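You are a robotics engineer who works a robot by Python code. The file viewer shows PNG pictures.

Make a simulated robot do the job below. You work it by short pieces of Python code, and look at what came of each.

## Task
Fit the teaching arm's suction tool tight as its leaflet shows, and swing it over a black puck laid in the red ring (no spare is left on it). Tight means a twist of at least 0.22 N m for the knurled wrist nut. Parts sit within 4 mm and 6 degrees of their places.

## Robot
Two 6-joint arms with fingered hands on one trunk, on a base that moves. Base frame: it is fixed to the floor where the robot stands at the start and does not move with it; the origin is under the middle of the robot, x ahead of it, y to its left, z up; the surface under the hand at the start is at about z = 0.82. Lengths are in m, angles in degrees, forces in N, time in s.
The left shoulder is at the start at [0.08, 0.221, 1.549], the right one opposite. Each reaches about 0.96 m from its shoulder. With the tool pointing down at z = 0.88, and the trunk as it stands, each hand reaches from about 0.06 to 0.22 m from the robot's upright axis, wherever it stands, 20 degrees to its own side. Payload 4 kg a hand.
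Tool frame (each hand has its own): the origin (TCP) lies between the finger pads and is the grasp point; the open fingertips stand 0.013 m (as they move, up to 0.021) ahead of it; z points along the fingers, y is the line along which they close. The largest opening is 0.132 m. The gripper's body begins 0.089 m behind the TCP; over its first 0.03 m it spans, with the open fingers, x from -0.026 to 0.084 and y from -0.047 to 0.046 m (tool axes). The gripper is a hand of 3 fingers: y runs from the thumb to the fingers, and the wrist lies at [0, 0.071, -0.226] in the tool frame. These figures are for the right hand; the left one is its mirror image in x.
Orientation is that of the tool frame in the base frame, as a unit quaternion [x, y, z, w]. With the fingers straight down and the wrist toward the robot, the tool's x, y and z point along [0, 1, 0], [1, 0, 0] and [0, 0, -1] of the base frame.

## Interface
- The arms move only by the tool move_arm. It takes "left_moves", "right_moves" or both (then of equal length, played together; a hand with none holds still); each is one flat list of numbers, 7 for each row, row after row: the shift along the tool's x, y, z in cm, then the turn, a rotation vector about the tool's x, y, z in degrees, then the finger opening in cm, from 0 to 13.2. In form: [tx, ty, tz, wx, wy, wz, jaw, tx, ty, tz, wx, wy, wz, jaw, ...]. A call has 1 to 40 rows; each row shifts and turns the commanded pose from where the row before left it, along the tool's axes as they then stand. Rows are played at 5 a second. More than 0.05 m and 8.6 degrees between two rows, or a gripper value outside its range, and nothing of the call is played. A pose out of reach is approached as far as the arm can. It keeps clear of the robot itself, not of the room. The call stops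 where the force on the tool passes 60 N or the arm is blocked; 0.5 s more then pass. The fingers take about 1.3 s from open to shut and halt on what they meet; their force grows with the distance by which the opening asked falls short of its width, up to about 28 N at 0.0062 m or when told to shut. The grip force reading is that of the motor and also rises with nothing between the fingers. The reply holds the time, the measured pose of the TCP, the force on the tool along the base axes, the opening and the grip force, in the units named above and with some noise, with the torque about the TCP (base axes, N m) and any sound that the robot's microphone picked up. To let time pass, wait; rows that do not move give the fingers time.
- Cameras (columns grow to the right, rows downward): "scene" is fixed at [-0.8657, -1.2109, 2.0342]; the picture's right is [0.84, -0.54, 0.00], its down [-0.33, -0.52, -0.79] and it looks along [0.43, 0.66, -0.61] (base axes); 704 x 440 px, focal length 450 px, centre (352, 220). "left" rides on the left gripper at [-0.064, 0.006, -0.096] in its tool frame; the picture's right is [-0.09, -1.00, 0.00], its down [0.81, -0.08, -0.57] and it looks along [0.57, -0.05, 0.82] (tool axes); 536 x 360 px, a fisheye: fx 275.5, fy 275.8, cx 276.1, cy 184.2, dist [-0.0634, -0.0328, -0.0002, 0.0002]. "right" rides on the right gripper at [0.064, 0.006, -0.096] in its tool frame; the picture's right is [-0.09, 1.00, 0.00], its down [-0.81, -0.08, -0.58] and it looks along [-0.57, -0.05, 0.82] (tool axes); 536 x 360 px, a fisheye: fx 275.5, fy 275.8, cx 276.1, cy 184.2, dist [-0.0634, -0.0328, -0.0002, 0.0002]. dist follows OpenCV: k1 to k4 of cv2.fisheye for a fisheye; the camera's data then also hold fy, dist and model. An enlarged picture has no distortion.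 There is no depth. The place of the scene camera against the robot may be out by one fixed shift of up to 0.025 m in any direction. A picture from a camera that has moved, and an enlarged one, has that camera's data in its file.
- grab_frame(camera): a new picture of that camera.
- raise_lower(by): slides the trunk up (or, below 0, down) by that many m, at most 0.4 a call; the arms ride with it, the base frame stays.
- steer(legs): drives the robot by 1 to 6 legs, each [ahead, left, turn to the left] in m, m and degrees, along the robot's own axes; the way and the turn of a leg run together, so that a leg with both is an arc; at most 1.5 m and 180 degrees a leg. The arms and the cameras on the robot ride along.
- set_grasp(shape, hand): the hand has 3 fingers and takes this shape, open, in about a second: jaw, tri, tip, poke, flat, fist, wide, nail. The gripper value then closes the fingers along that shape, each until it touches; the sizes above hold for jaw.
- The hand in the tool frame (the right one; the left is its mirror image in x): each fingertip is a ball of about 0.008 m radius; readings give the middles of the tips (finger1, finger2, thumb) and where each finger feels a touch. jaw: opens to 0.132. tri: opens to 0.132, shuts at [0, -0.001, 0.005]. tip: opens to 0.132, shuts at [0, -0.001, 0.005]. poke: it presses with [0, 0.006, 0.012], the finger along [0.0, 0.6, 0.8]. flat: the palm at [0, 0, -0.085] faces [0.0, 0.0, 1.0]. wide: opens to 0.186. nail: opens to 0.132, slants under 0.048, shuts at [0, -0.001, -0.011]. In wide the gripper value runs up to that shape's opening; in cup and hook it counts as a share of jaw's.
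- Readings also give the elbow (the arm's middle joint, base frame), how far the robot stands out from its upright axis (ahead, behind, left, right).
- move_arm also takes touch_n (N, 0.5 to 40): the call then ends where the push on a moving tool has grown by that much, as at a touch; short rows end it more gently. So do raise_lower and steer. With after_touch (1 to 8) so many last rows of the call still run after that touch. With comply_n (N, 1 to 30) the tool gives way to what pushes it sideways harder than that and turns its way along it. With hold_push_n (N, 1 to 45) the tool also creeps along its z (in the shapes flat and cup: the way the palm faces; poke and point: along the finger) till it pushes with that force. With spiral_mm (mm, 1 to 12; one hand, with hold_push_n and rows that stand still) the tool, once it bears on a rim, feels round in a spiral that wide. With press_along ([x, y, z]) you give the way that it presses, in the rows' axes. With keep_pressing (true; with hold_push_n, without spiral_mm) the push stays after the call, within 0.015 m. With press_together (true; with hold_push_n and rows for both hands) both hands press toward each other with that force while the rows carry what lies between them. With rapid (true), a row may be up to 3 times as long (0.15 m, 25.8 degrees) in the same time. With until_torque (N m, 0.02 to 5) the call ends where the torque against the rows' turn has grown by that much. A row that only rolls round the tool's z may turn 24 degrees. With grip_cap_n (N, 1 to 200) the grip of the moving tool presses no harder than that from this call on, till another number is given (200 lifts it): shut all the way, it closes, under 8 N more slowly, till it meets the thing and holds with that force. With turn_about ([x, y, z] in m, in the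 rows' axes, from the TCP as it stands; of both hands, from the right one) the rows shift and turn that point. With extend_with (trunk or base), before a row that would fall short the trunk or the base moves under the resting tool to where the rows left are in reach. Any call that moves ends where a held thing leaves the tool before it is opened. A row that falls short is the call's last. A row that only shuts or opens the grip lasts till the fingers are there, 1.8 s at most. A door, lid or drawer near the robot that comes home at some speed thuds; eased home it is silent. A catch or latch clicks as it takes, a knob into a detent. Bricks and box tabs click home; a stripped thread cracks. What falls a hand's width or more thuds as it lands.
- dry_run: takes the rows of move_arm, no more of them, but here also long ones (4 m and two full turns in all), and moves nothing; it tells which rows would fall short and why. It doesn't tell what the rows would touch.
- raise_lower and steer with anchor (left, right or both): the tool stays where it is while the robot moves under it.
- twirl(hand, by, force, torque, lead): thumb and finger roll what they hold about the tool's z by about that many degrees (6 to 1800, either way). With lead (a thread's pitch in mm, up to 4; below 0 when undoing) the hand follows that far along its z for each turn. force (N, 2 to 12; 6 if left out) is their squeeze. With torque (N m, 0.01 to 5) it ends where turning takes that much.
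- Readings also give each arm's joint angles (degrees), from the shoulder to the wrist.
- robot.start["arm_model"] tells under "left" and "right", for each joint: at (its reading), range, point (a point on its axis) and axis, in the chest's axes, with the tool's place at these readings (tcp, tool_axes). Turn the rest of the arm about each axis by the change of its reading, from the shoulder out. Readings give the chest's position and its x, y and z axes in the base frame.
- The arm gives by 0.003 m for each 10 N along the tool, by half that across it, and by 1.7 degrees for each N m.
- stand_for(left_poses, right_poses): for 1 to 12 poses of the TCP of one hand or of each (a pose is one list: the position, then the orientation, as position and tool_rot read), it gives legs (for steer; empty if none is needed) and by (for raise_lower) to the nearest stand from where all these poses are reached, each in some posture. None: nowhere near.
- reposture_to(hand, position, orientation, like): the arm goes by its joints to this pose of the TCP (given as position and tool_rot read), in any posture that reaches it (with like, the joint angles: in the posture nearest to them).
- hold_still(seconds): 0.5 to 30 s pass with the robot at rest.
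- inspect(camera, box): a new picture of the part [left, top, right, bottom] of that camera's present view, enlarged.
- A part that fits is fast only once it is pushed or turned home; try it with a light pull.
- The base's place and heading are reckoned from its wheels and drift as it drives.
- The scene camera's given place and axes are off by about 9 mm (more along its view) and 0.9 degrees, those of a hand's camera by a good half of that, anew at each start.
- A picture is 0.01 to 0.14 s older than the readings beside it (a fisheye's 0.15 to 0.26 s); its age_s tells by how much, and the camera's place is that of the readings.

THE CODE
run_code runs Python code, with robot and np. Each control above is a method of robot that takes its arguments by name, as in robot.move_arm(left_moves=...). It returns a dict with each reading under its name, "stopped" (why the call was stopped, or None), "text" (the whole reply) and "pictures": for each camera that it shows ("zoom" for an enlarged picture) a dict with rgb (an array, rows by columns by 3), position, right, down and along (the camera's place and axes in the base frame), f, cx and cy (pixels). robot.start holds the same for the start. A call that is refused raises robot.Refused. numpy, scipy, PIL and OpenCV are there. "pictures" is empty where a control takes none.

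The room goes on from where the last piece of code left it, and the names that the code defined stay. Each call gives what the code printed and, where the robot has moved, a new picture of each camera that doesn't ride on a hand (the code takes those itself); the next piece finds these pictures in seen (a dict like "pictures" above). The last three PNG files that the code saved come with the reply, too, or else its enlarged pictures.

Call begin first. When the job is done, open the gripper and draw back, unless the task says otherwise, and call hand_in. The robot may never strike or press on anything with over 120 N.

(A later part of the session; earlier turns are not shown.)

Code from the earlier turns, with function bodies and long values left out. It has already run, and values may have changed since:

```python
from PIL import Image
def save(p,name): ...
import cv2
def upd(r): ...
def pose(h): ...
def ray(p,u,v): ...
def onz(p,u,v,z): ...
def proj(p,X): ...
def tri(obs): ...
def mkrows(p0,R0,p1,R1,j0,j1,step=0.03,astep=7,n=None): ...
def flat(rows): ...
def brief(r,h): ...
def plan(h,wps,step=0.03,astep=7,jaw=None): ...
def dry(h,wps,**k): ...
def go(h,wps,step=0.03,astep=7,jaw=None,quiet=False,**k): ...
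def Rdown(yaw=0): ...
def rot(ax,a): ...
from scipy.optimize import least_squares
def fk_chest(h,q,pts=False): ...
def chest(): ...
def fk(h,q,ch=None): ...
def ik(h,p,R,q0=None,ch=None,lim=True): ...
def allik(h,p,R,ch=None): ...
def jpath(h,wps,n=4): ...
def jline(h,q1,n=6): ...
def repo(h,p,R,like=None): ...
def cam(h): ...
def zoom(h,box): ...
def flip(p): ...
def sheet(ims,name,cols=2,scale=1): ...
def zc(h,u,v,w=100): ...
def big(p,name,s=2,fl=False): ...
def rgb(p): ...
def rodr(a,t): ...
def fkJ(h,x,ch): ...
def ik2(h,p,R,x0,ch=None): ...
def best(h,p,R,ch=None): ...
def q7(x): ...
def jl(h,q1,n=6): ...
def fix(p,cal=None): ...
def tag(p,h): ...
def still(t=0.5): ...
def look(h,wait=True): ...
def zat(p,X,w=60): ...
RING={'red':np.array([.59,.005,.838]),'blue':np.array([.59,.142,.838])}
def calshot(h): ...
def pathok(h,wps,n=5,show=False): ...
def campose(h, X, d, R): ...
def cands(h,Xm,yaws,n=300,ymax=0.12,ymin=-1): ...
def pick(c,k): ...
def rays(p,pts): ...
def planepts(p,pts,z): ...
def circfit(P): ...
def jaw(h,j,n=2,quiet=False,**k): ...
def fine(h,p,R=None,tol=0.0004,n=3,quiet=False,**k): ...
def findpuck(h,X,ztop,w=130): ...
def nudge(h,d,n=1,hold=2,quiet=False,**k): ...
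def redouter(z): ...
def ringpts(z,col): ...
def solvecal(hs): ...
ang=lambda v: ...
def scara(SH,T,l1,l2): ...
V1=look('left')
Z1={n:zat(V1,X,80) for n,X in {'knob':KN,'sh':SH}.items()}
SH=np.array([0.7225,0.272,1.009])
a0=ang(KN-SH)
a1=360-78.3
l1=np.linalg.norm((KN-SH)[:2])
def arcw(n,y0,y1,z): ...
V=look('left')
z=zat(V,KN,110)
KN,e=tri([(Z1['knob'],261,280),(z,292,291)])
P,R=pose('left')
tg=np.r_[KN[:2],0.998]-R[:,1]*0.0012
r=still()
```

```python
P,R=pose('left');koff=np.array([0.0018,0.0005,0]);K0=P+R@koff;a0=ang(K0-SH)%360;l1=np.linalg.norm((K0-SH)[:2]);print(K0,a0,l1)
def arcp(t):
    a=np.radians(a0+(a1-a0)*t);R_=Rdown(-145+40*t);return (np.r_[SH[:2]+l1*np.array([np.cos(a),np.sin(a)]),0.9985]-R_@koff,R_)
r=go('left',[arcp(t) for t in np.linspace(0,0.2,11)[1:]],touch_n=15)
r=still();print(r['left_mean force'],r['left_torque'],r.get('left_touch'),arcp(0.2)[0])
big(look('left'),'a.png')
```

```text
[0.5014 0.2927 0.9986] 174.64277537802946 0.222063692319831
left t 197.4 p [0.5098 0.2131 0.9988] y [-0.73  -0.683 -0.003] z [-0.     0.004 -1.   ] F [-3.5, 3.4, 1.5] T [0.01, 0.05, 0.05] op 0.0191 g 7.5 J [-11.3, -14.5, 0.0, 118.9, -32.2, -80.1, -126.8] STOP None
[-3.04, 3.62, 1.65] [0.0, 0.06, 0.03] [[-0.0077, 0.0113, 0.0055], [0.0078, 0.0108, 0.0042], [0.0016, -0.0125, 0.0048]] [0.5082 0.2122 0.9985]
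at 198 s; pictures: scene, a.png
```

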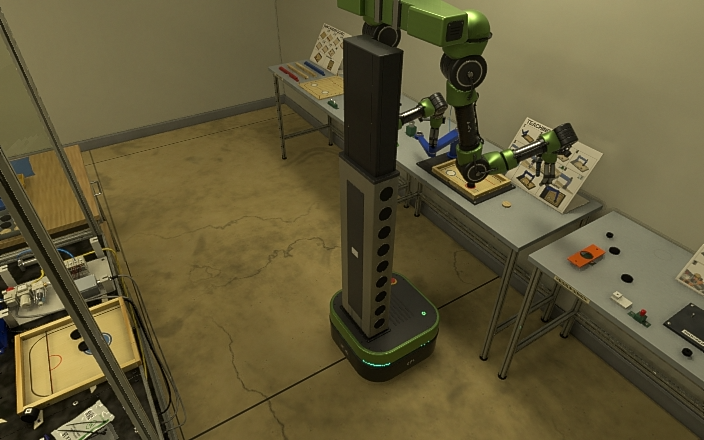

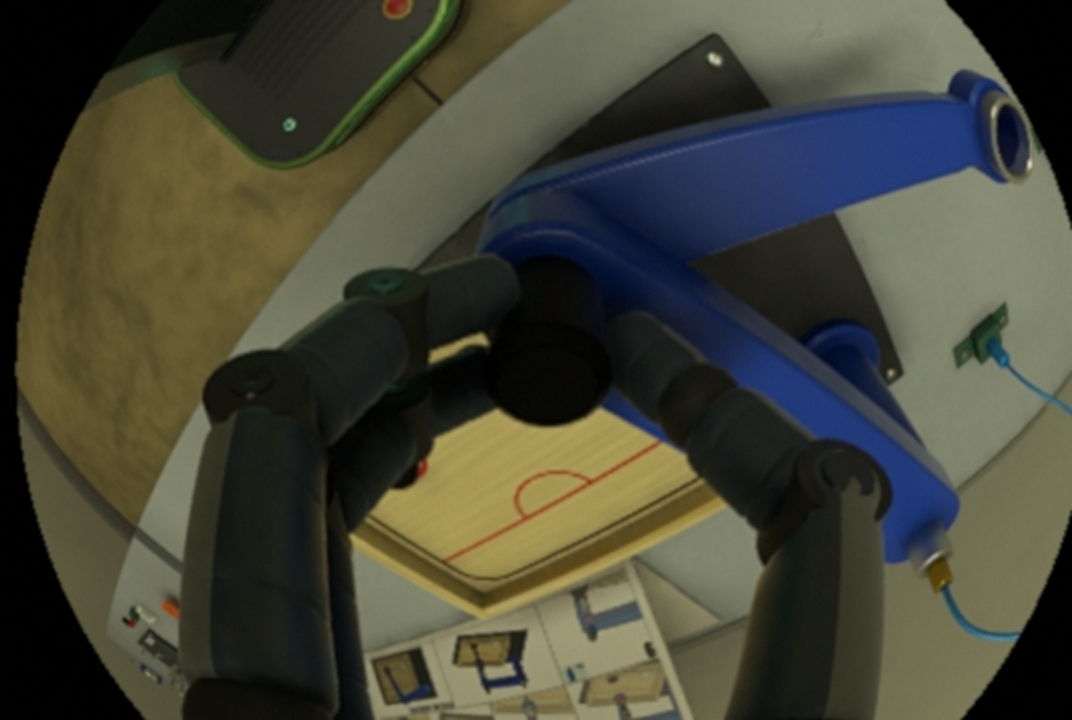

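```python
for t0 in (0.2,0.4,0.6,0.8):
    r=go('left',[arcp(t) for t in np.linspace(t0,t0+0.2,11)[1:]],touch_n=15,grip_cap_n=11,quiet=True)
    st=r['stopped'];r=still();print(r['left_position'],r['left_mean force'],r['left_torque'],r.get('left_touch'),r['left_opening'],st)
    if st or r['left_opening']<0.015: break
V=look('left');big(V,'a.png')
```

```text
[0.5457, 0.1382, 0.9981] [-0.68, 5.3, 1.81] [0.0, 0.07, 0.08] [[-0.0086, 0.0096, 0.0049], [0.0072, 0.0077, 0.0036], [0.0009, -0.013, 0.0031]] 0.0206 None
[0.6047, 0.083, 0.9995] [-1.86, 4.39, -1.8] [-0.02, 0.01, 0.03] [[-0.01, 0.0116, 0.0051], [0.0059, 0.0061, 0.0035], [-0.001, -0.0129, 0.0047]] 0.0186 None
[0.6588, 0.0535, 0.9998] [2.82, -3.09, -0.36] [-0.04, -0.03, 0.05] [[-0.0152, 0.0017, 0.0034], None, None] 0.0049 stopped in row 8 (left hand): the held thing left the tool; the commanded pose is now the measured one
at 211 s; pictures: scene, a.png
```

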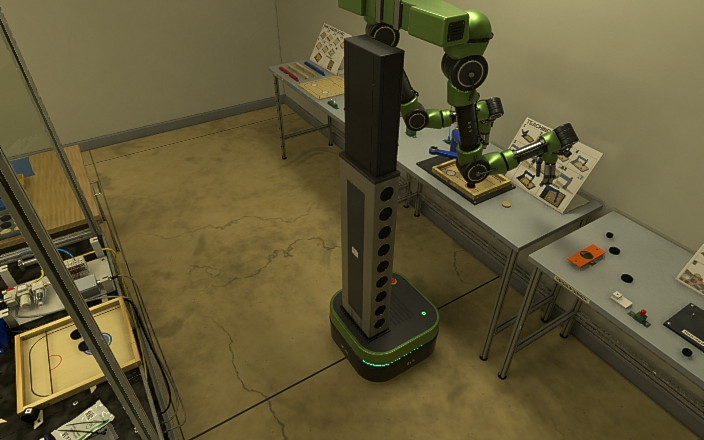

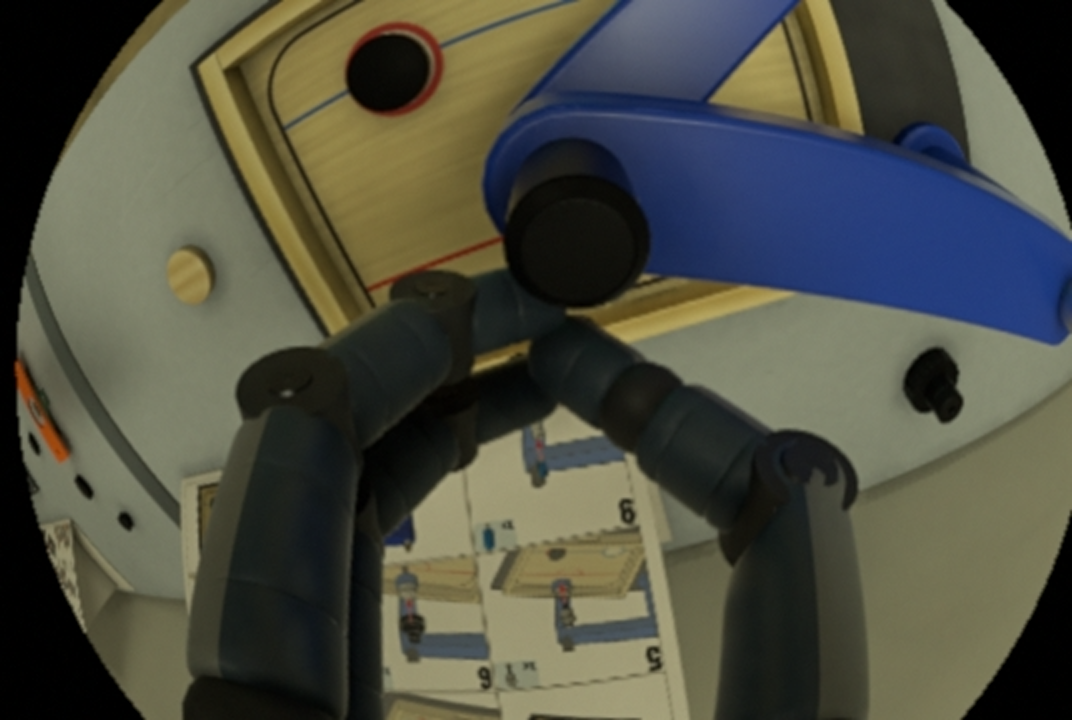

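```python
P,R=pose('left')
Kg=onz(V,289,122,1.009);print(Kg,ang(Kg-SH)%360,np.linalg.norm((Kg-SH)[:2]))
nudge('left',R[:,0]*5)
jaw('left',5.5)
P,R=pose('left')
go('left',[(P+[0,0,0.037],None),(np.r_[Kg[:2],1.036],Rdown(-130))],step=0.015)
V=look('left');z=zat(V,Kg,110);save(z,'a.png');print(proj(z,Kg))
```

```text
[0.631  0.0704 1.009 ] 245.59309961456495 0.22137538696291917
left nudge [ 4.507  -2.1646  0.0412] -> [662.3  56.4 999.6] F [0.56, -0.52, -0.04] T [0.01, 0.02, 0.0] op 0.0009 
left jaw 5.5 op 0.054 g 0.0 tips [[-0.0112, 0.0348, 0.0042], [0.0122, 0.0353, 0.0058], [-0.0003, -0.0357, 0.0036]] F [0.1, 0.9, -1.4] None
left t 215.3 p [0.6301 0.0697 1.0367] y [-0.645 -0.765  0.001] z [ 0.001 -0.003 -1.   ] F [0.7, 0.5, -0.5] T [0.01, 0.0, 0.01] op 0.054 g 0.1 J [-26.7, 11.9, 0.0, 96.7, -38.9, -95.7, -111.8] STOP None
[267.5439 279.7263]
at 216 s; pictures: scene, a.png
```

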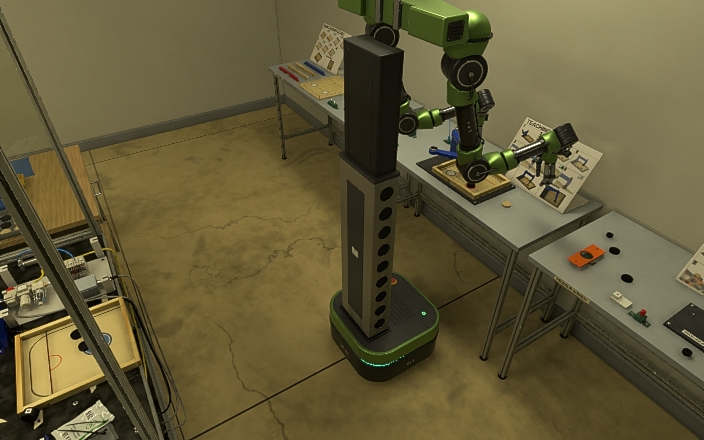

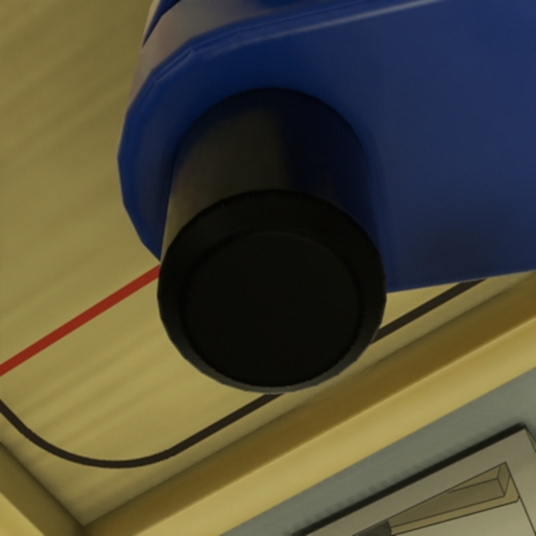

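```python
Kg=onz(z,272,309,1.010);print(Kg)
P,R=pose('left');tg=np.r_[Kg[:2],0.997]-R[:,1]*0.001
go('left',[(tg+[0,0,0.025],None)],quiet=True)
r=go('left',[(tg,None)],step=0.005,touch_n=4)
r=jaw('left',0,4,grip_cap_n=20);print(r.get('left_touch'))
r=still();P,R=pose('left')
tc=np.array(r['left_touch']);koff=np.r_[circfit(tc*1000)[0]/1000,0];print(koff)
K0=P+R@koff;SH=np.array([0.7215,0.2722,1.009]);a0=ang(K0-SH)%360;l1=np.linalg.norm((K0-SH)[:2]);print(K0,a0,l1)
y0=ang(R[:,1]);zz=P[2]
def arcp(t):
    a=np.radians(a0+(a1-a0)*t);R_=Rdown(y0+(a1-a0)*t);return (np.r_[SH[:2]+l1*np.array([np.cos(a),np.sin(a)]),zz]-R_@koff,R_)
print(pathok('left',[arcp(.5),arcp(1)],show=True))
for t0 in (0,0.5):
    r=go('left',[arcp(t) for t in np.linspace(t0,t0+0.5,11)[1:]],touch_n=15,quiet=True)
    st=r['stopped'];r=still();print(r['left_position'],r['left_mean force'],r['left_torque'],r.get('left_touch'),r['left_opening'],st)
    if st or r['left_opening']<0.015: break
V=look('left');big(V,'a.png')
```

```text
[0.6338 0.0691 1.01  ]
left t 218.2 p [0.6353 0.0702 0.9977] y [-0.645 -0.765 -0.001] z [ 0.002 -0.001 -1.   ] F [0.1, 1.0, -0.4] T [0.01, 0.0, 0.0] op 0.054 g 0.0 J [-26.4, 11.7, 0.0, 90.2, -38.6, -90.5, -107.9] STOP None
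left jaw 0 op 0.0172 g 14.2 tips [[-0.0125, 0.016, 0.0047], [0.0118, 0.0146, 0.006], [-0.0005, -0.0178, 0.0048]] F [0.3, 0.3, 0.2] None
[[-0.0082, 0.0114, 0.0055], [0.0086, 0.0114, 0.006], [0.0015, -0.0104, 0.0038]]
[0.0011 0.0021 0.    ]
[0.6352 0.0671 0.9961] 247.18132123015758 0.22254045617302334
[0.7   0.053 0.996] [-25.  27.  68. -40. -95. -91.] 20.1 20.1 wrist [ 0.67 -0.01  1.22] elb [0.36 0.13 1.23]
[0.766 0.056 0.996] [-22.  46.  34. -38. -93. -71.] 9.5 9.5 wrist [ 0.76 -0.01  1.22] elb [0.45 0.11 1.32]
9.452216413194265
[0.6984, 0.052, 0.9968] [-3.61, -0.86, -2.92] [-0.04, 0.06, 0.0] [[-0.0078, 0.0114, 0.0049], [0.0083, 0.0119, 0.0057], [0.0001, -0.0107, 0.0033]] 0.0172 None
[0.7659, 0.0565, 0.9947] [-3.6, -2.93, 0.33] [-0.08, 0.04, 0.02] [[-0.0076, 0.0132, 0.0046], [0.008, 0.0121, 0.0044], [-0.0004, -0.0107, 0.0036]] 0.0173 None
at 229 s; pictures: scene, a.png
```

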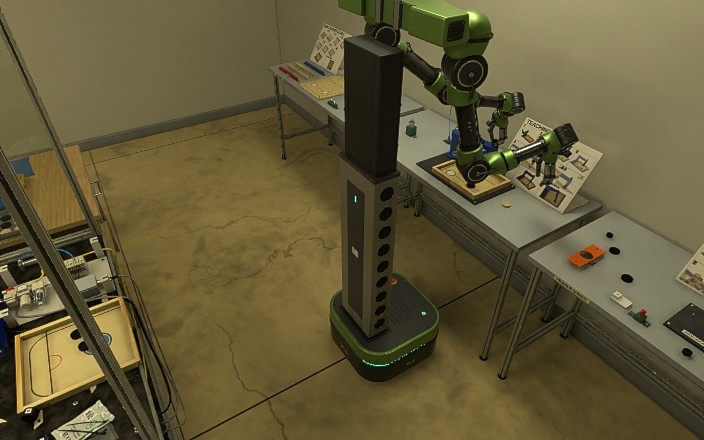

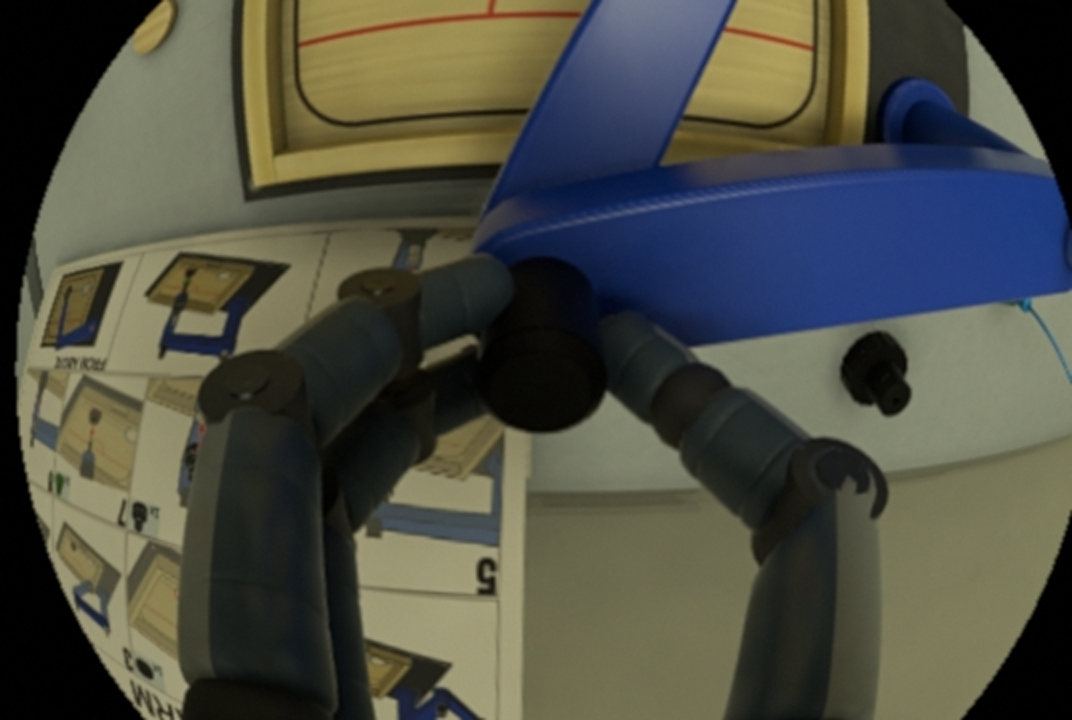

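```python
jaw('left',5.5)
P,R=pose('left')
W=[(P+[-0.003,0,0.05],None),([0.62,0.07,1.08],Rdown(-125))]
print(pathok('left',W,show=True));go('left',W,step=0.02)
V1=look('left');big(V1,'a.png')
def relocal(V,show=True):
    o={}
    for c,X in RING.items():
        u,v=proj(V,X)
        if not(60<u<476 and 25<v<335): continue
        z=zat(V,X,min(130,100*0.27/np.linalg.norm(X-V['position'])));pts=ringpts(z,c)
        if pts is not None:
            cc,r,sd=circfit(planepts(z,pts,X[2])*1000);o[c]=np.r_[cc/1000,X[2]]
            if show:print(c,cc,round(r,2),round(sd,2))
    return o
relocal(V1)
T0={'knob':[.767,.055,1.010],'wrist':[.593,.133,.95]}
Z1={n:zat(V1,X,80) for n,X in T0.items()}
sheet([rgb(z) for z in Z1.values()],'b.png',2)
```

```text
left jaw 5.5 op 0.055 g 0.1 tips [[-0.0123, 0.035, 0.0055], [0.012, 0.0363, 0.0041], [0.0004, -0.0358, 0.0037]] F [-0.2, 0.7, -0.1] None
[0.762 0.057 1.046] [ -22.   42.   50.  -39. -102.  -79.] 12.8 12.8 wrist [ 0.76 -0.01  1.27] elb [0.44 0.11 1.3 ]
[0.62 0.07 1.08] [ -27.   14.  101.  -41. -104. -112.] 10.6 9.9 wrist [0.58 0.01 1.31] elb [0.29 0.16 1.19]
9.861319847405596
left t 234.6 p [0.6234 0.0748 1.081 ] y [-0.579 -0.815 -0.002] z [ 0.008 -0.002 -1.   ] F [-0.5, -0.5, -0.7] T [0.02, 0.01, -0.01] op 0.055 g 0.0 J [-26.8, 13.0, 0.0, 102.7, -41.0, -103.9, -112.7] STOP None
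red [585.5322   1.5502] 24.87 0.07
at 235 s; pictures: scene, a.png, b.png
```

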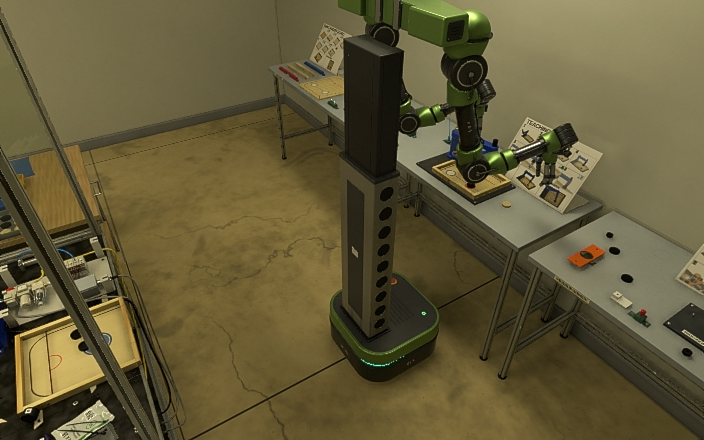

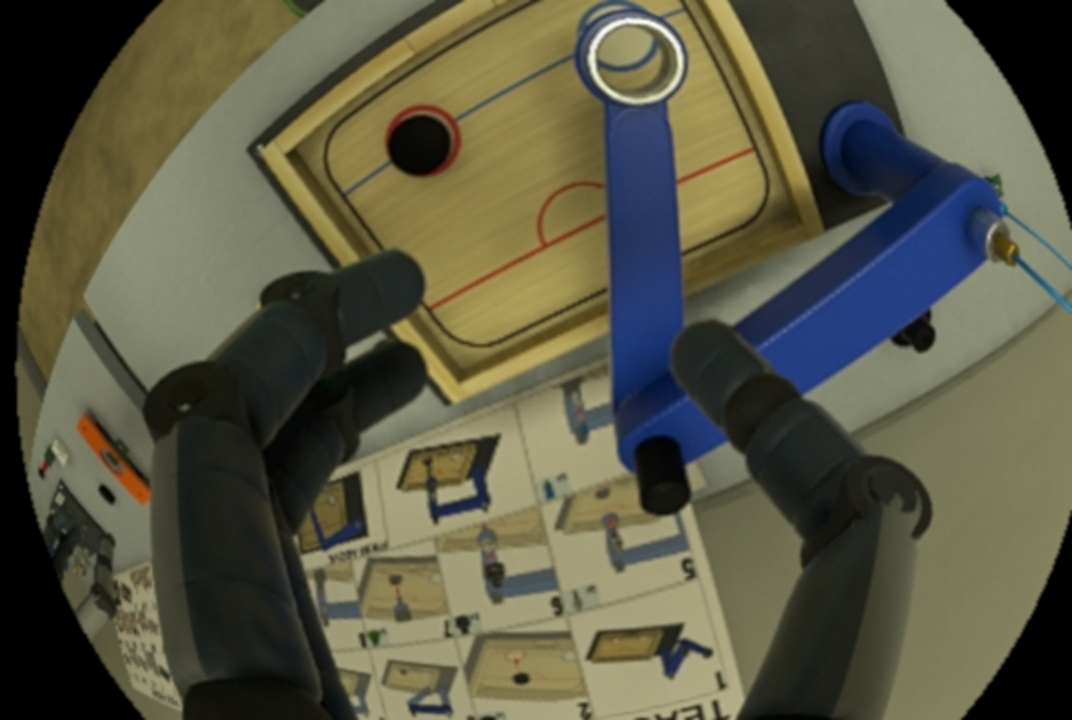

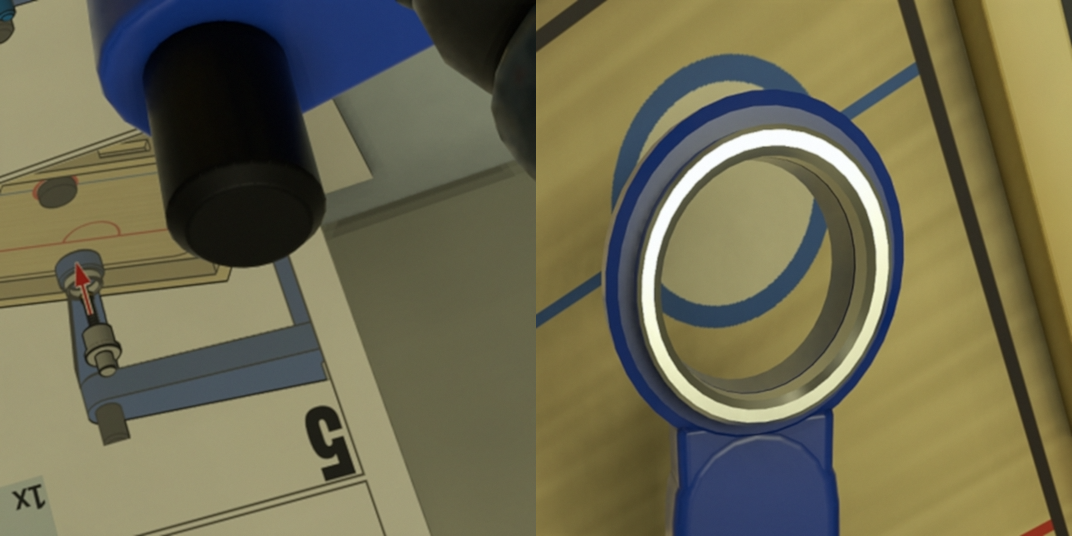

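```python
m=rgb(Z1['wrist']).astype(float);k=(m.min(2)>190).astype(np.uint8);ys,xs=np.nonzero(k)
cc,rr,sd=circfit(planepts(Z1['wrist'],np.c_[xs,ys]+.5,0.95)*1000);print(cc,rr,sd)
WR=np.r_[cc/1000,0.95]
KN=onz(Z1['knob'],247,228,1.010);print(KN,np.linalg.norm((WR-KN)[:2]),np.linalg.norm((RING['red']-KN)[:2]),ang(WR-KN),ang(RING['red']-KN)%360)
for zz in (.938,.94,.942):print('boss',zz,circfit(planepts(Z1['wrist'],[(606-536,300),(650-536,165),(778-536,90),(870-536,140),(903-536,245),(870-536,360),(640-536,392)],zz)*1000))
W=[([0.54,0.2,1.1],Rdown(-130)),([0.54,0.45,1.1],Rdown(-115))]
print(pathok('left',W,show=True));go('left',W)
print(pathok('right',[([0.58,-0.05,1.03],Rdown(-120)),(np.r_[WR[:2],0.99],Rdown(-114)),(np.r_[WR[:2],0.936],Rdown(-114)),([.577,.06,0.936],Rdown(-92)),([.585,.002,0.936],Rdown(-73)),([.585,.002,0.99],Rdown(-73))],show=True))
```

```text
[592.1712 131.4874] 17.92268607608769 0.5051623239215901
[0.7638 0.0568 1.01  ] 0.18719226879744236 0.18644997975764657 156.46867899934512 196.9797934794695
boss 0.938 (array([592.2706, 131.4489]), np.float64(23.750591765035537), np.float64(0.33361156432216904))
boss 0.94 (array([592.0383, 131.2632]), np.float64(23.547829722620396), np.float64(0.330763476879816))
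boss 0.942 (array([591.806 , 131.0776]), np.float64(23.345067680209684), np.float64(0.32791538943748066))
[0.54 0.2  1.1 ] [ -13.   -3.  126.  -35. -100. -131.] 15.4 11.7 wrist [0.49 0.15 1.33] elb [0.19 0.21 1.17]
[0.54 0.45 1.1 ] [  27.    4.  118.  -23.  -88. -148.] 23.8 11.7 wrist [0.51 0.39 1.33] elb [0.23 0.25 1.18]
11.742163919060033
left t 239.5 p [0.5404 0.4469 1.0989] y [-0.418 -0.908  0.006] z [-0.003 -0.005 -1.   ] F [0.2, 0.0, -0.1] T [-0.01, -0.03, 0.0] op 0.0551 g 0.0 J [26.5, 3.0, 0.0, 118.9, -23.8, -89.1, -147.7] STOP None
[ 0.58 -0.05  1.03] [-17.   2. 108.  27. -80. 139.] 33.0 16.1 wrist [ 0.54 -0.11  1.26] elb [ 0.22 -0.21  1.18]
[0.592 0.131 0.99 ] [-37.  16.  83.  20. -64. 148.] 24.4 16.1 wrist [0.56 0.07 1.22] elb [ 0.29 -0.14  1.2 ]
[0.592 0.131 0.936] [-37.  16.  74.  22. -56. 144.] 28.3 16.1 wrist [0.56 0.07 1.16] elb [ 0.29 -0.14  1.2 ]
[0.577 0.06  0.936] [-28.  11.  81.  36. -73. 115.] 42.2 16.1 wrist [ 0.57 -0.01  1.16] elb [ 0.27 -0.17  1.19]
[0.585 0.002 0.936] [-20.  12.  80.  40. -89.  93.] 25.7 16.1 wrist [ 0.61 -0.07  1.16] elb [ 0.28 -0.18  1.19]
[0.585 0.002 0.99 ] [-20.  12.  89.  40. -96.  99.] 18.8 16.1 wrist [ 0.61 -0.07  1.22] elb [ 0.28 -0.18  1.19]
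16.106879777469146
at 240 s; pictures: scene
```

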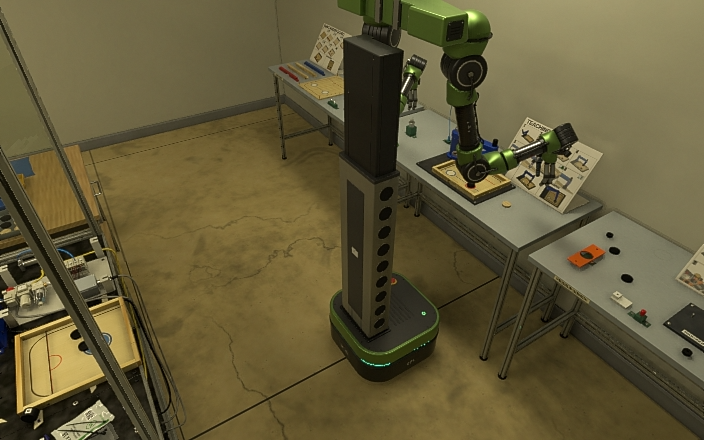

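```python
jaw('right',7.5)
go('right',[([0.58,-0.05,1.03],Rdown(-120)),(np.r_[WR[:2],0.985],Rdown(-114))])
V=look('right');z=zat(V,WR,130);save(z,'a.png');print(proj(z,WR))
def overlay(z,circs,name=None,s=1,g=1.0):
    m=np.clip((rgb(z)/255.)**g*255,0,255).astype(np.uint8)
    m=cv2.resize(m,None,fx=s,fy=s,interpolation=cv2.INTER_CUBIC)
    t=np.linspace(0,2*np.pi,48,endpoint=False)
    for C in circs:
        X,r=C[0],C[1];A=C[2] if len(C)>2 else np.eye(3)
        for u,v in proj(z,np.array(X)+r*(np.outer(np.cos(t),A[:,0])+np.outer(np.sin(t),A[:,1]))):
            cv2.circle(m,(int(u*s),int(v*s)),1,(255,0,255),-1)
    if name: Image.fromarray(m).save(name)
    return m
overlay(z,[(WR,.0197),(WR-[0,0,.01],.0235),(WR-[0,0,.03],.0235)],'a.png',1.5)
```

```text
right jaw 7.5 op 0.0739 g 0.1 tips [[0.0121, 0.045, 0.0053], [-0.0123, 0.0445, 0.0051], [-0.0002, -0.0472, 0.004]] F [0.6, -0.2, -0.1] None
right t 245.8 p [0.5956 0.1304 0.9838] y [-0.409 -0.913 -0.003] z [ 0.004  0.001 -1.   ] F [0.2, 0.7, -1.0] T [-0.06, 0.0, -0.01] op 0.074 g 0.1 J [-36.6, 15.4, 0.0, 83.1, 20.5, -63.5, 147.1] STOP None
[263.2262 282.9765]
at 246 s; pictures: scene, a.png
```

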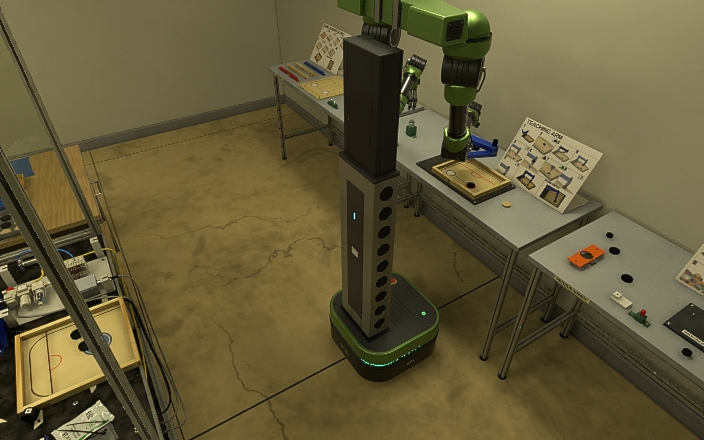

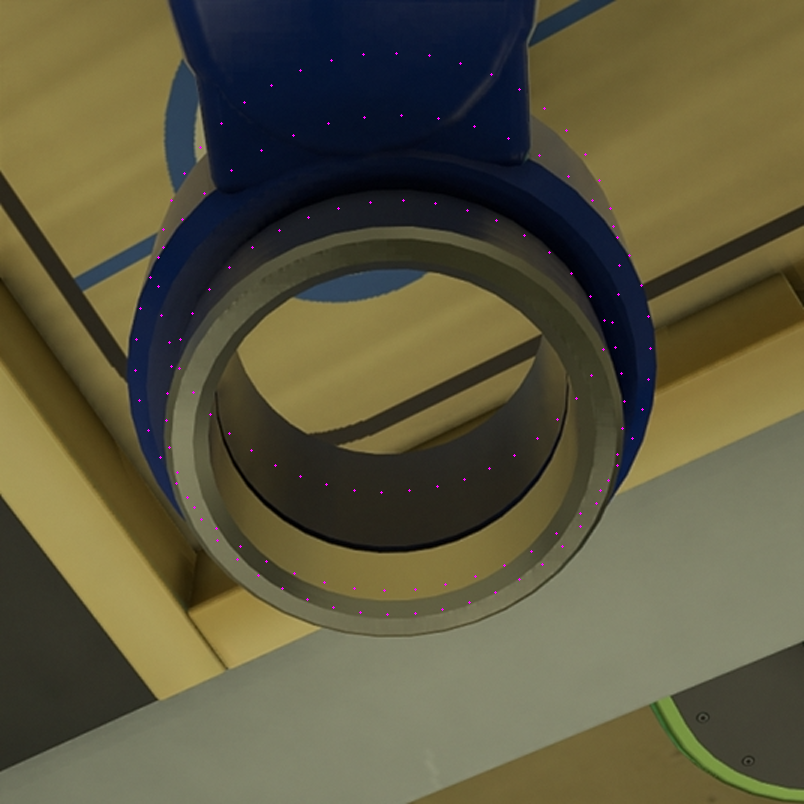

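```python
def fitcirc(obs,X0,r0):
    def f(v):
        return np.concatenate([np.linalg.norm(planepts(z_,pts,v[2]/1000)[:,:2]*1000-v[:2],axis=1)-v[3] for z_,pts in obs])
    s=least_squares(f,np.r_[np.array(X0)*1000,r0*1000]);print('circle',s.x.round(2),'rms',np.std(s.fun).round(2));return s.x[:3]/1000,s.x[3]/1000
oR=np.array([(165,440),(215,310),(400,226),(570,300),(623,430),(560,575),(390,636),(220,570)])/1.5
oL=[(637-536,300),(680-536,180),(778-536,124),(860-536,162),(893-536,255),(850-536,378),(750-536,428),(670-536,388)]
WR,_=fitcirc([(z,oR),(Z1['wrist'],oL)],WR,.02)
P,R=pose('right');tg=np.r_[WR[:2],0.939]
go('right',[(tg+[0,0,0.03],Rdown(-114))],quiet=True)
r=go('right',[(tg,None)],step=0.005,touch_n=4)
r=jaw('right',0,4,grip_cap_n=16);print(r.get('right_touch'))
V=look('right');big(V,'a.png')
```

```text
circle [592.02 131.38 954.3   19.19] rms 0.29
right t 248.8 p [0.5915 0.1335 0.9408] y [-0.409 -0.913  0.006] z [-0.009 -0.002 -1.   ] F [0.4, -0.2, 0.8] T [-0.02, 0.02, 0.02] op 0.074 g 0.0 J [-37.0, 15.7, 0.0, 75.5, 21.9, -57.3, 144.8] STOP None
right jaw 0 op 0.0407 g 15.9 tips [[0.0124, 0.0284, 0.005], [-0.012, 0.028, 0.0056], [-0.0005, -0.0282, 0.0034]] F [1.1, 0.8, 0.0] None
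[[0.0105, 0.0222, 0.0057], [-0.0098, 0.0234, 0.0053], [-0.0005, -0.0221, 0.0037]]
at 252 s; pictures: scene, a.png
```

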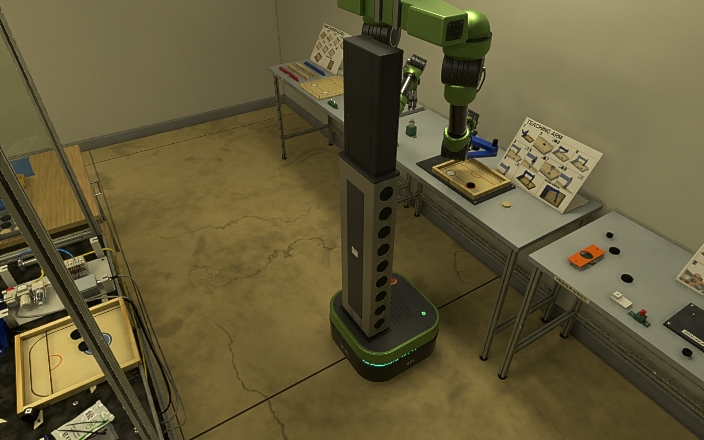

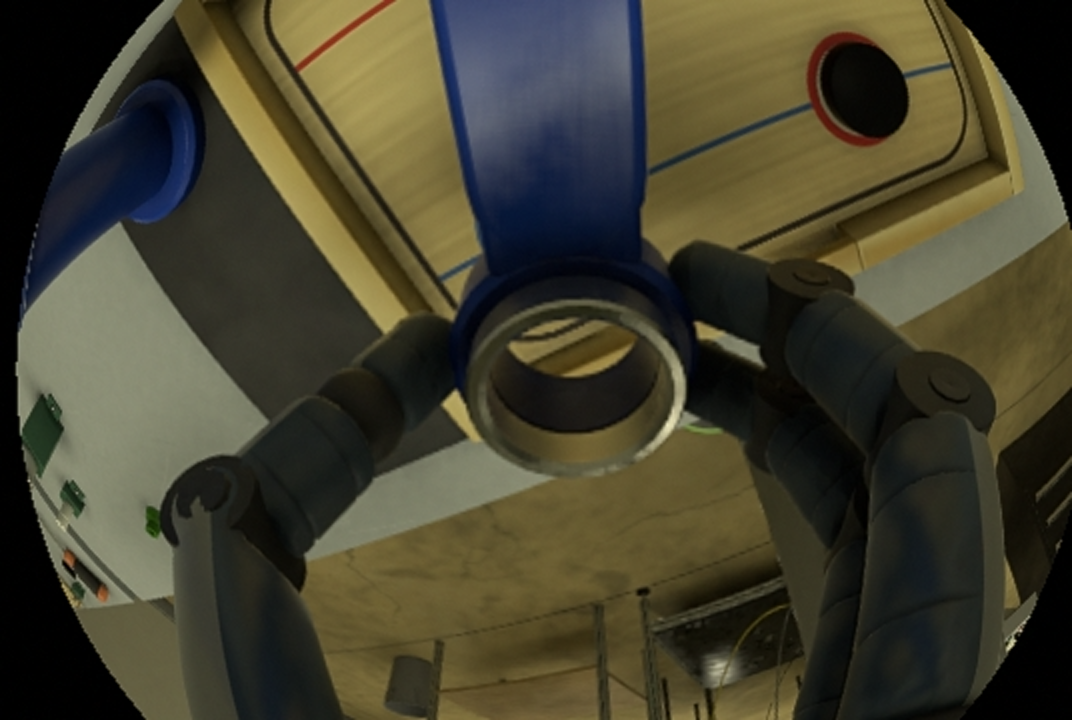

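```python
P,R=pose('right');koff=np.array([0.0005,0.0013,0]);W0=P+R@koff;print(W0)
E=np.array([0.7655,0.056,0]);TG=np.array([.5854,.0017,0])
b0,b1=ang(W0-E)%360,ang(TG-E)%360;r0,r1=np.linalg.norm((W0-E)[:2]),np.linalg.norm((TG-E)[:2]);y0=ang(R[:,1]);zz=P[2];print(b0,b1,r0,r1)
def arcq(t):
    a=np.radians(b0+(b1-b0)*t);R_=Rdown(y0+(b1-b0)*t);return (np.r_[E[:2]+(r0+(r1-r0)*t)*np.array([np.cos(a),np.sin(a)]),zz]-R_@koff,R_)
for t0 in (0,0.5):
    r=go('right',[arcq(t) for t in np.linspace(t0,t0+0.5,11)[1:]],touch_n=15,quiet=True)
    st=r['stopped'];r=still();print(r['right_position'],r['right_mean force'],r['right_torque'],r.get('right_touch'),r['right_opening'],st)
    if st or r['right_opening']<0.03: break
print(arcq(1)[0])
V=look('right');big(V,'a.png')
```

```text
[0.5914 0.1301 0.9412]
156.93902161645255 196.7780153054429 0.1891937613970396 0.18810768192713442
[0.5774, 0.0681, 0.9394] [0.27, 1.97, -0.29] [-0.06, 0.0, 0.01] [[0.0104, 0.0224, 0.0055], [-0.0102, 0.0228, 0.0049], [-0.0013, -0.0226, 0.0041]] 0.0407 None
[0.5833, 0.0043, 0.9405] [-0.38, 2.19, 0.05] [-0.04, 0.0, -0.06] [[0.0103, 0.0224, 0.0046], [-0.0104, 0.0234, 0.0052], [-0.0014, -0.0232, 0.0041]] 0.0408 None
[0.5846 0.0028 0.9412]
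at 260 s; pictures: scene, a.png
```

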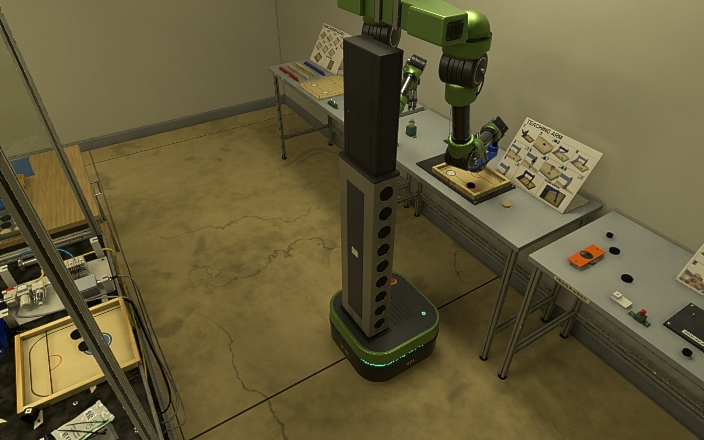

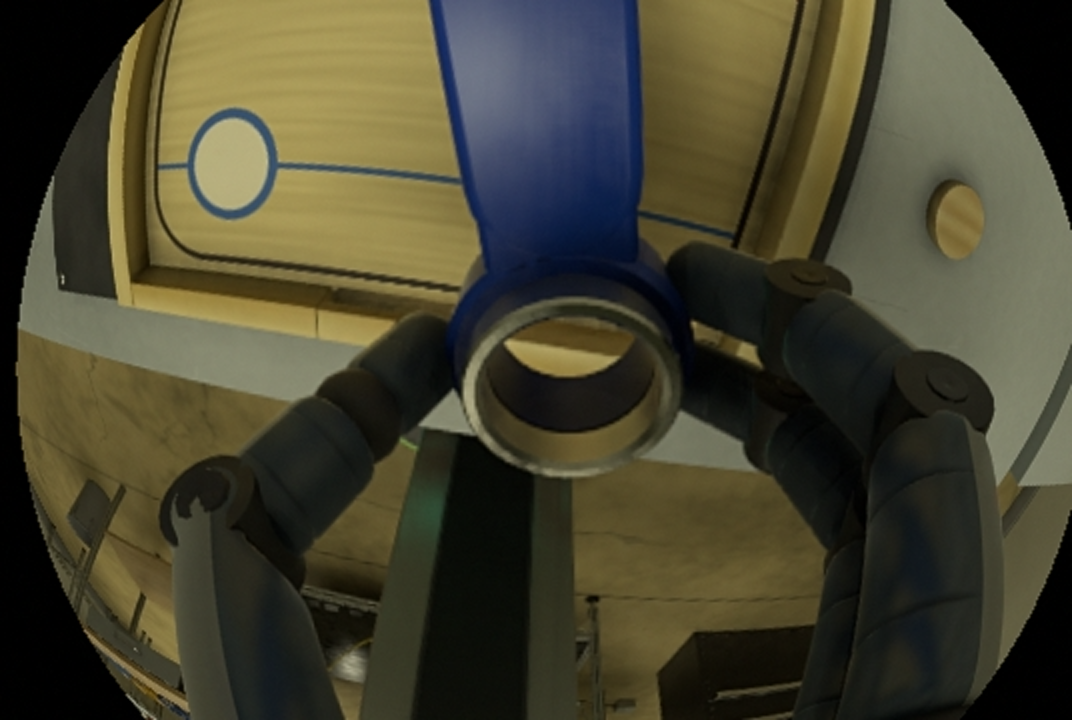

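```python
nudge('right',[0.9,-2.2,0],2)
jaw('right',4.8);jaw('right',7)
P,R=pose('right')
W=[(P+[0,0,0.05],None),([0.53,0.0,1.04],Rdown(-100))]
print(pathok('right',W,show=True));go('right',W,step=0.02)
V=look('right');big(V,'a.png');relocal(V)
WR=np.array([.5854,.0017,.9535]);z=zat(V,WR,110)
overlay(z,[(WR,.0193),(RING['red'],.025)],'b.png',1.5)
```

```text
right nudge [0.9, -2.2, 0] -> [583.7   2.5 939.5] F [-0.85, 2.85, -0.21] T [-0.04, 0.0, -0.03] op 0.0405 
right jaw 4.8 op 0.0466 g 0.1 tips [[0.0117, 0.0312, 0.005], [-0.0126, 0.0318, 0.005], [-0.0006, -0.0313, 0.0035]] F [0.3, 0.8, -0.6] None
right jaw 7 op 0.0694 g 0.0 tips [[0.0118, 0.0425, 0.0048], [-0.0122, 0.043, 0.0054], [-0.0004, -0.0436, 0.0045]] F [0.7, 0.0, -0.7] None
[0.585 0.001 0.992] [-20.  11.  90.  40. -96. 100.] 19.2 19.2 wrist [ 0.6  -0.07  1.22] elb [ 0.28 -0.18  1.19]
[0.53 0.   1.04] [-24.   0. 111.  32. -87. 129.] 27.8 19.2 wrist [ 0.52 -0.07  1.27] elb [ 0.21 -0.2   1.17]
19.164063554352936
right t 264.9 p [ 0.5292 -0.0004  1.0385] y [-0.173 -0.985 -0.006] z [-0.001  0.006 -1.   ] F [0.2, -0.1, 0.2] T [0.0, 0.04, 0.01] op 0.0694 g 0.0 J [-23.9, -0.2, 0.0, 111.7, 32.6, -86.8, 129.1] STOP None
blue [585.7038 141.6327] 20.97 0.11
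at 265 s; pictures: scene, a.png, b.png
```

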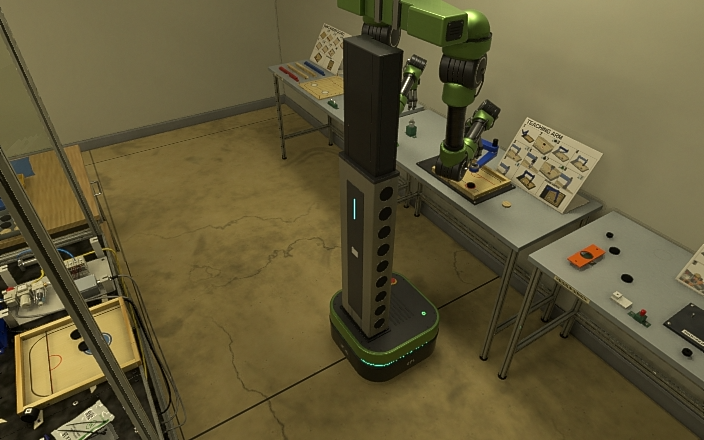

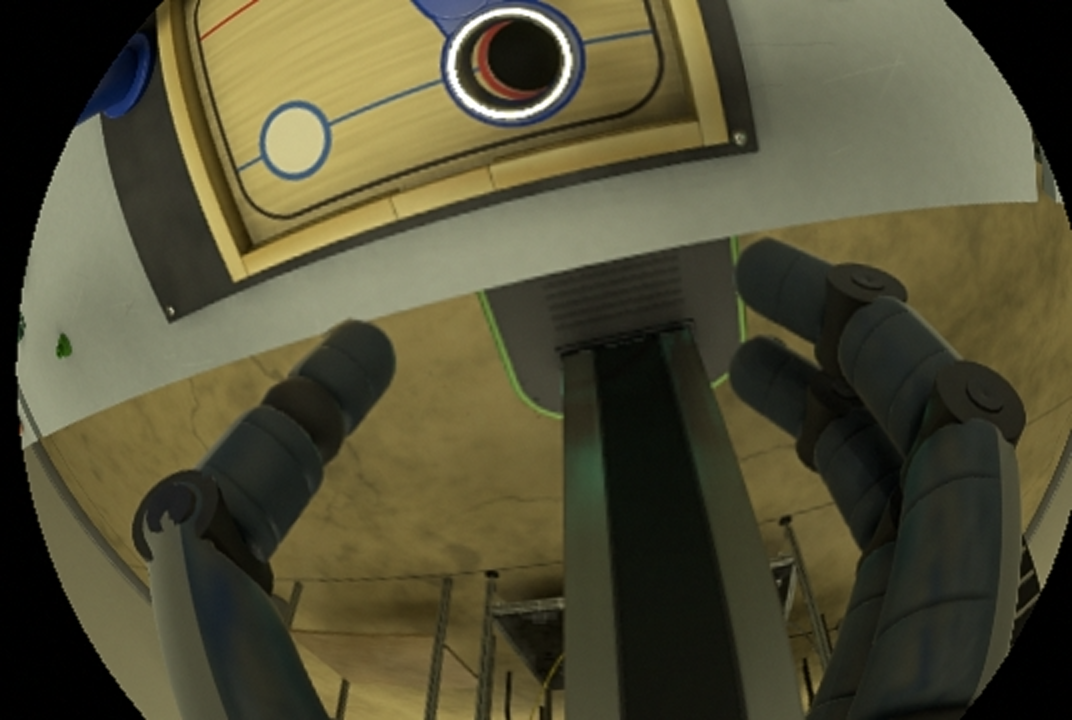

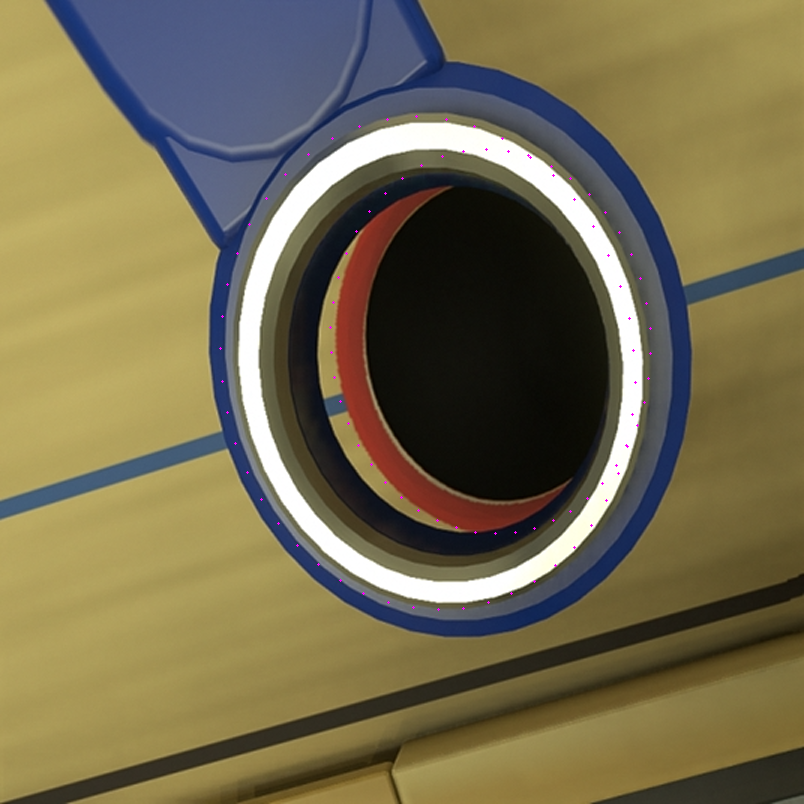

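```python
go('right',[([0.53,-0.22,1.04],Rdown(-110))])
QG=np.array([0.69,0.58,0.90])
W=[([0.58,0.55,1.03],Rdown(-100))]
print(pathok('left',W,show=True));jaw('left',10);go('left',W)
V1=look('left');big(V1,'a.png')
Q1=zat(V1,QG,110);save(Q1,'b.png')
```

```text
right t 267.6 p [ 0.5315 -0.2209  1.0415] y [-0.339 -0.941 -0.   ] z [ 0.002 -0.    -1.   ] F [0.4, 1.3, -0.1] T [0.03, 0.02, -0.04] op 0.0694 g 0.0 J [11.2, -5.4, 0.0, 117.7, 40.4, -101.4, 110.8] STOP None
[0.58 0.55 1.03] [  34.   14.   92.  -29.  -78. -135.] 37.2 26.8 wrist [0.57 0.48 1.26] elb [0.29 0.29 1.2 ]
26.773148646520582
left jaw 10 op 0.0995 g 0.0 tips [[-0.0122, 0.0581, 0.0051], [0.0124, 0.0559, 0.0056], [0.0003, -0.0589, 0.0035]] F [-0.6, 0.7, 0.0] None
left t 270.4 p [0.5766 0.55   1.0305] y [-0.175 -0.984 -0.006] z [-0.001  0.006 -1.   ] F [1.4, 0.3, -0.1] T [-0.01, -0.02, -0.02] op 0.0995 g 0.2 J [34.1, 13.4, 0.0, 93.5, -28.4, -77.9, -135.4] STOP None
at 271 s; pictures: scene, a.png, b.png
```

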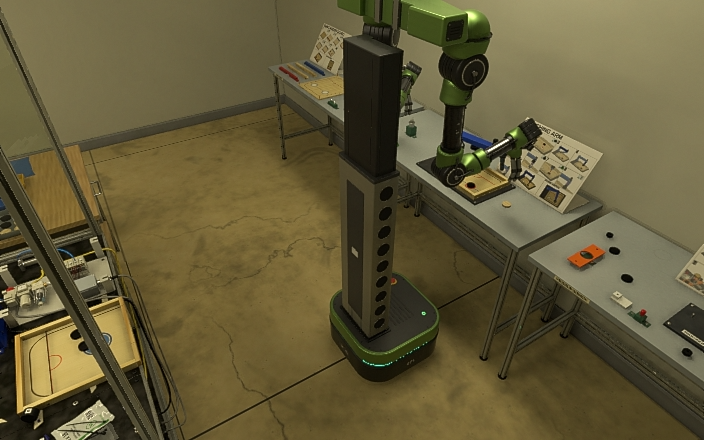

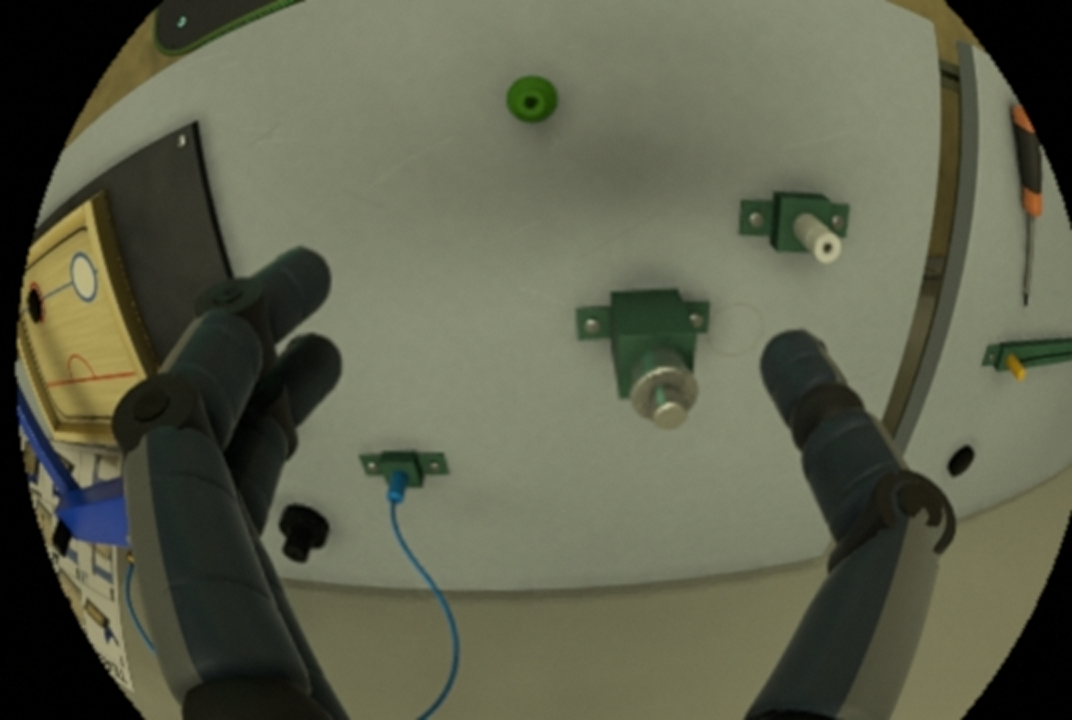

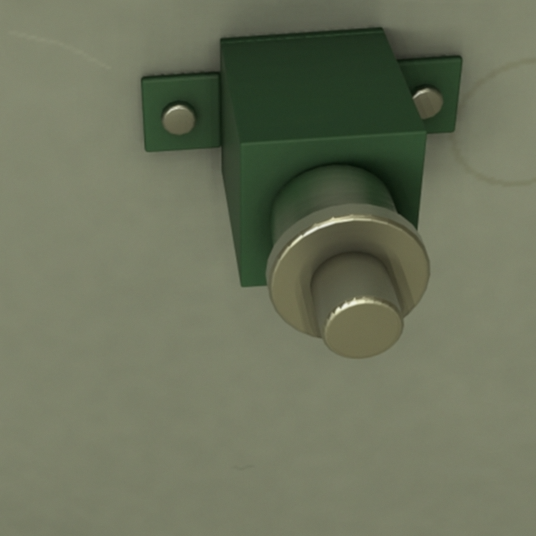

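```python
G0={'filter':[.62,.69,.875],'cup':[.548,.538,.835],'plug':[.80,.412,.855],'nut':[.88,.28,.85]}
ZA={n:zat(V1,X,60) for n,X in G0.items()}
sheet([rgb(z) for z in ZA.values()],'a.png',2)
go('left',[([0.56,0.55,1.07],Rdown(-100))])
x,m,_=ik2('left',[0.62,0.66,1.03],Rdown(170),[40,20,90,40,-80,100]);print(x,m);jl('left',x)
```

```text
left t 271.8 p [0.5625 0.5519 1.0696] y [-0.175 -0.984 -0.006] z [-0.001  0.006 -1.   ] F [0.5, -0.2, 0.3] T [0.0, 0.02, 0.04] op 0.0995 g 0.0 J [35.2, 13.2, 0.0, 100.7, -27.3, -83.6, -139.6] STOP None
[ 50.4113  34.337   60.8752  35.09   -75.7201 116.8237] 35.875236391431486
[0.557 0.551 1.073] [ 0.    0.01 -1.  ] wrist [0.54 0.48 1.3 ] elb [0.28 0.29 1.19]
[0.648 0.555 1.076] [ 0.52 -0.09 -0.85] wrist [0.55 0.51 1.29] elb [0.29 0.31 1.2 ]
[0.705 0.602 1.102] [ 0.82  0.11 -0.57] wrist [0.56 0.55 1.28] elb [0.3  0.33 1.21]
[0.711 0.671 1.113] [ 0.77  0.48 -0.42] wrist [0.56 0.58 1.27] elb [0.31 0.35 1.22]
[0.676 0.72  1.09 ] [ 0.46  0.7  -0.55] wrist [0.56 0.61 1.27] elb [0.32 0.37 1.23]
[0.634 0.715 1.048] [ 0.12  0.53 -0.84] wrist [0.56 0.64 1.26] elb [0.33 0.39 1.25]
[0.62 0.66 1.03] [ 0. -0. -1.] wrist [0.55 0.67 1.26] elb [0.33 0.41 1.26]
at 272 s; pictures: scene, a.png
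```

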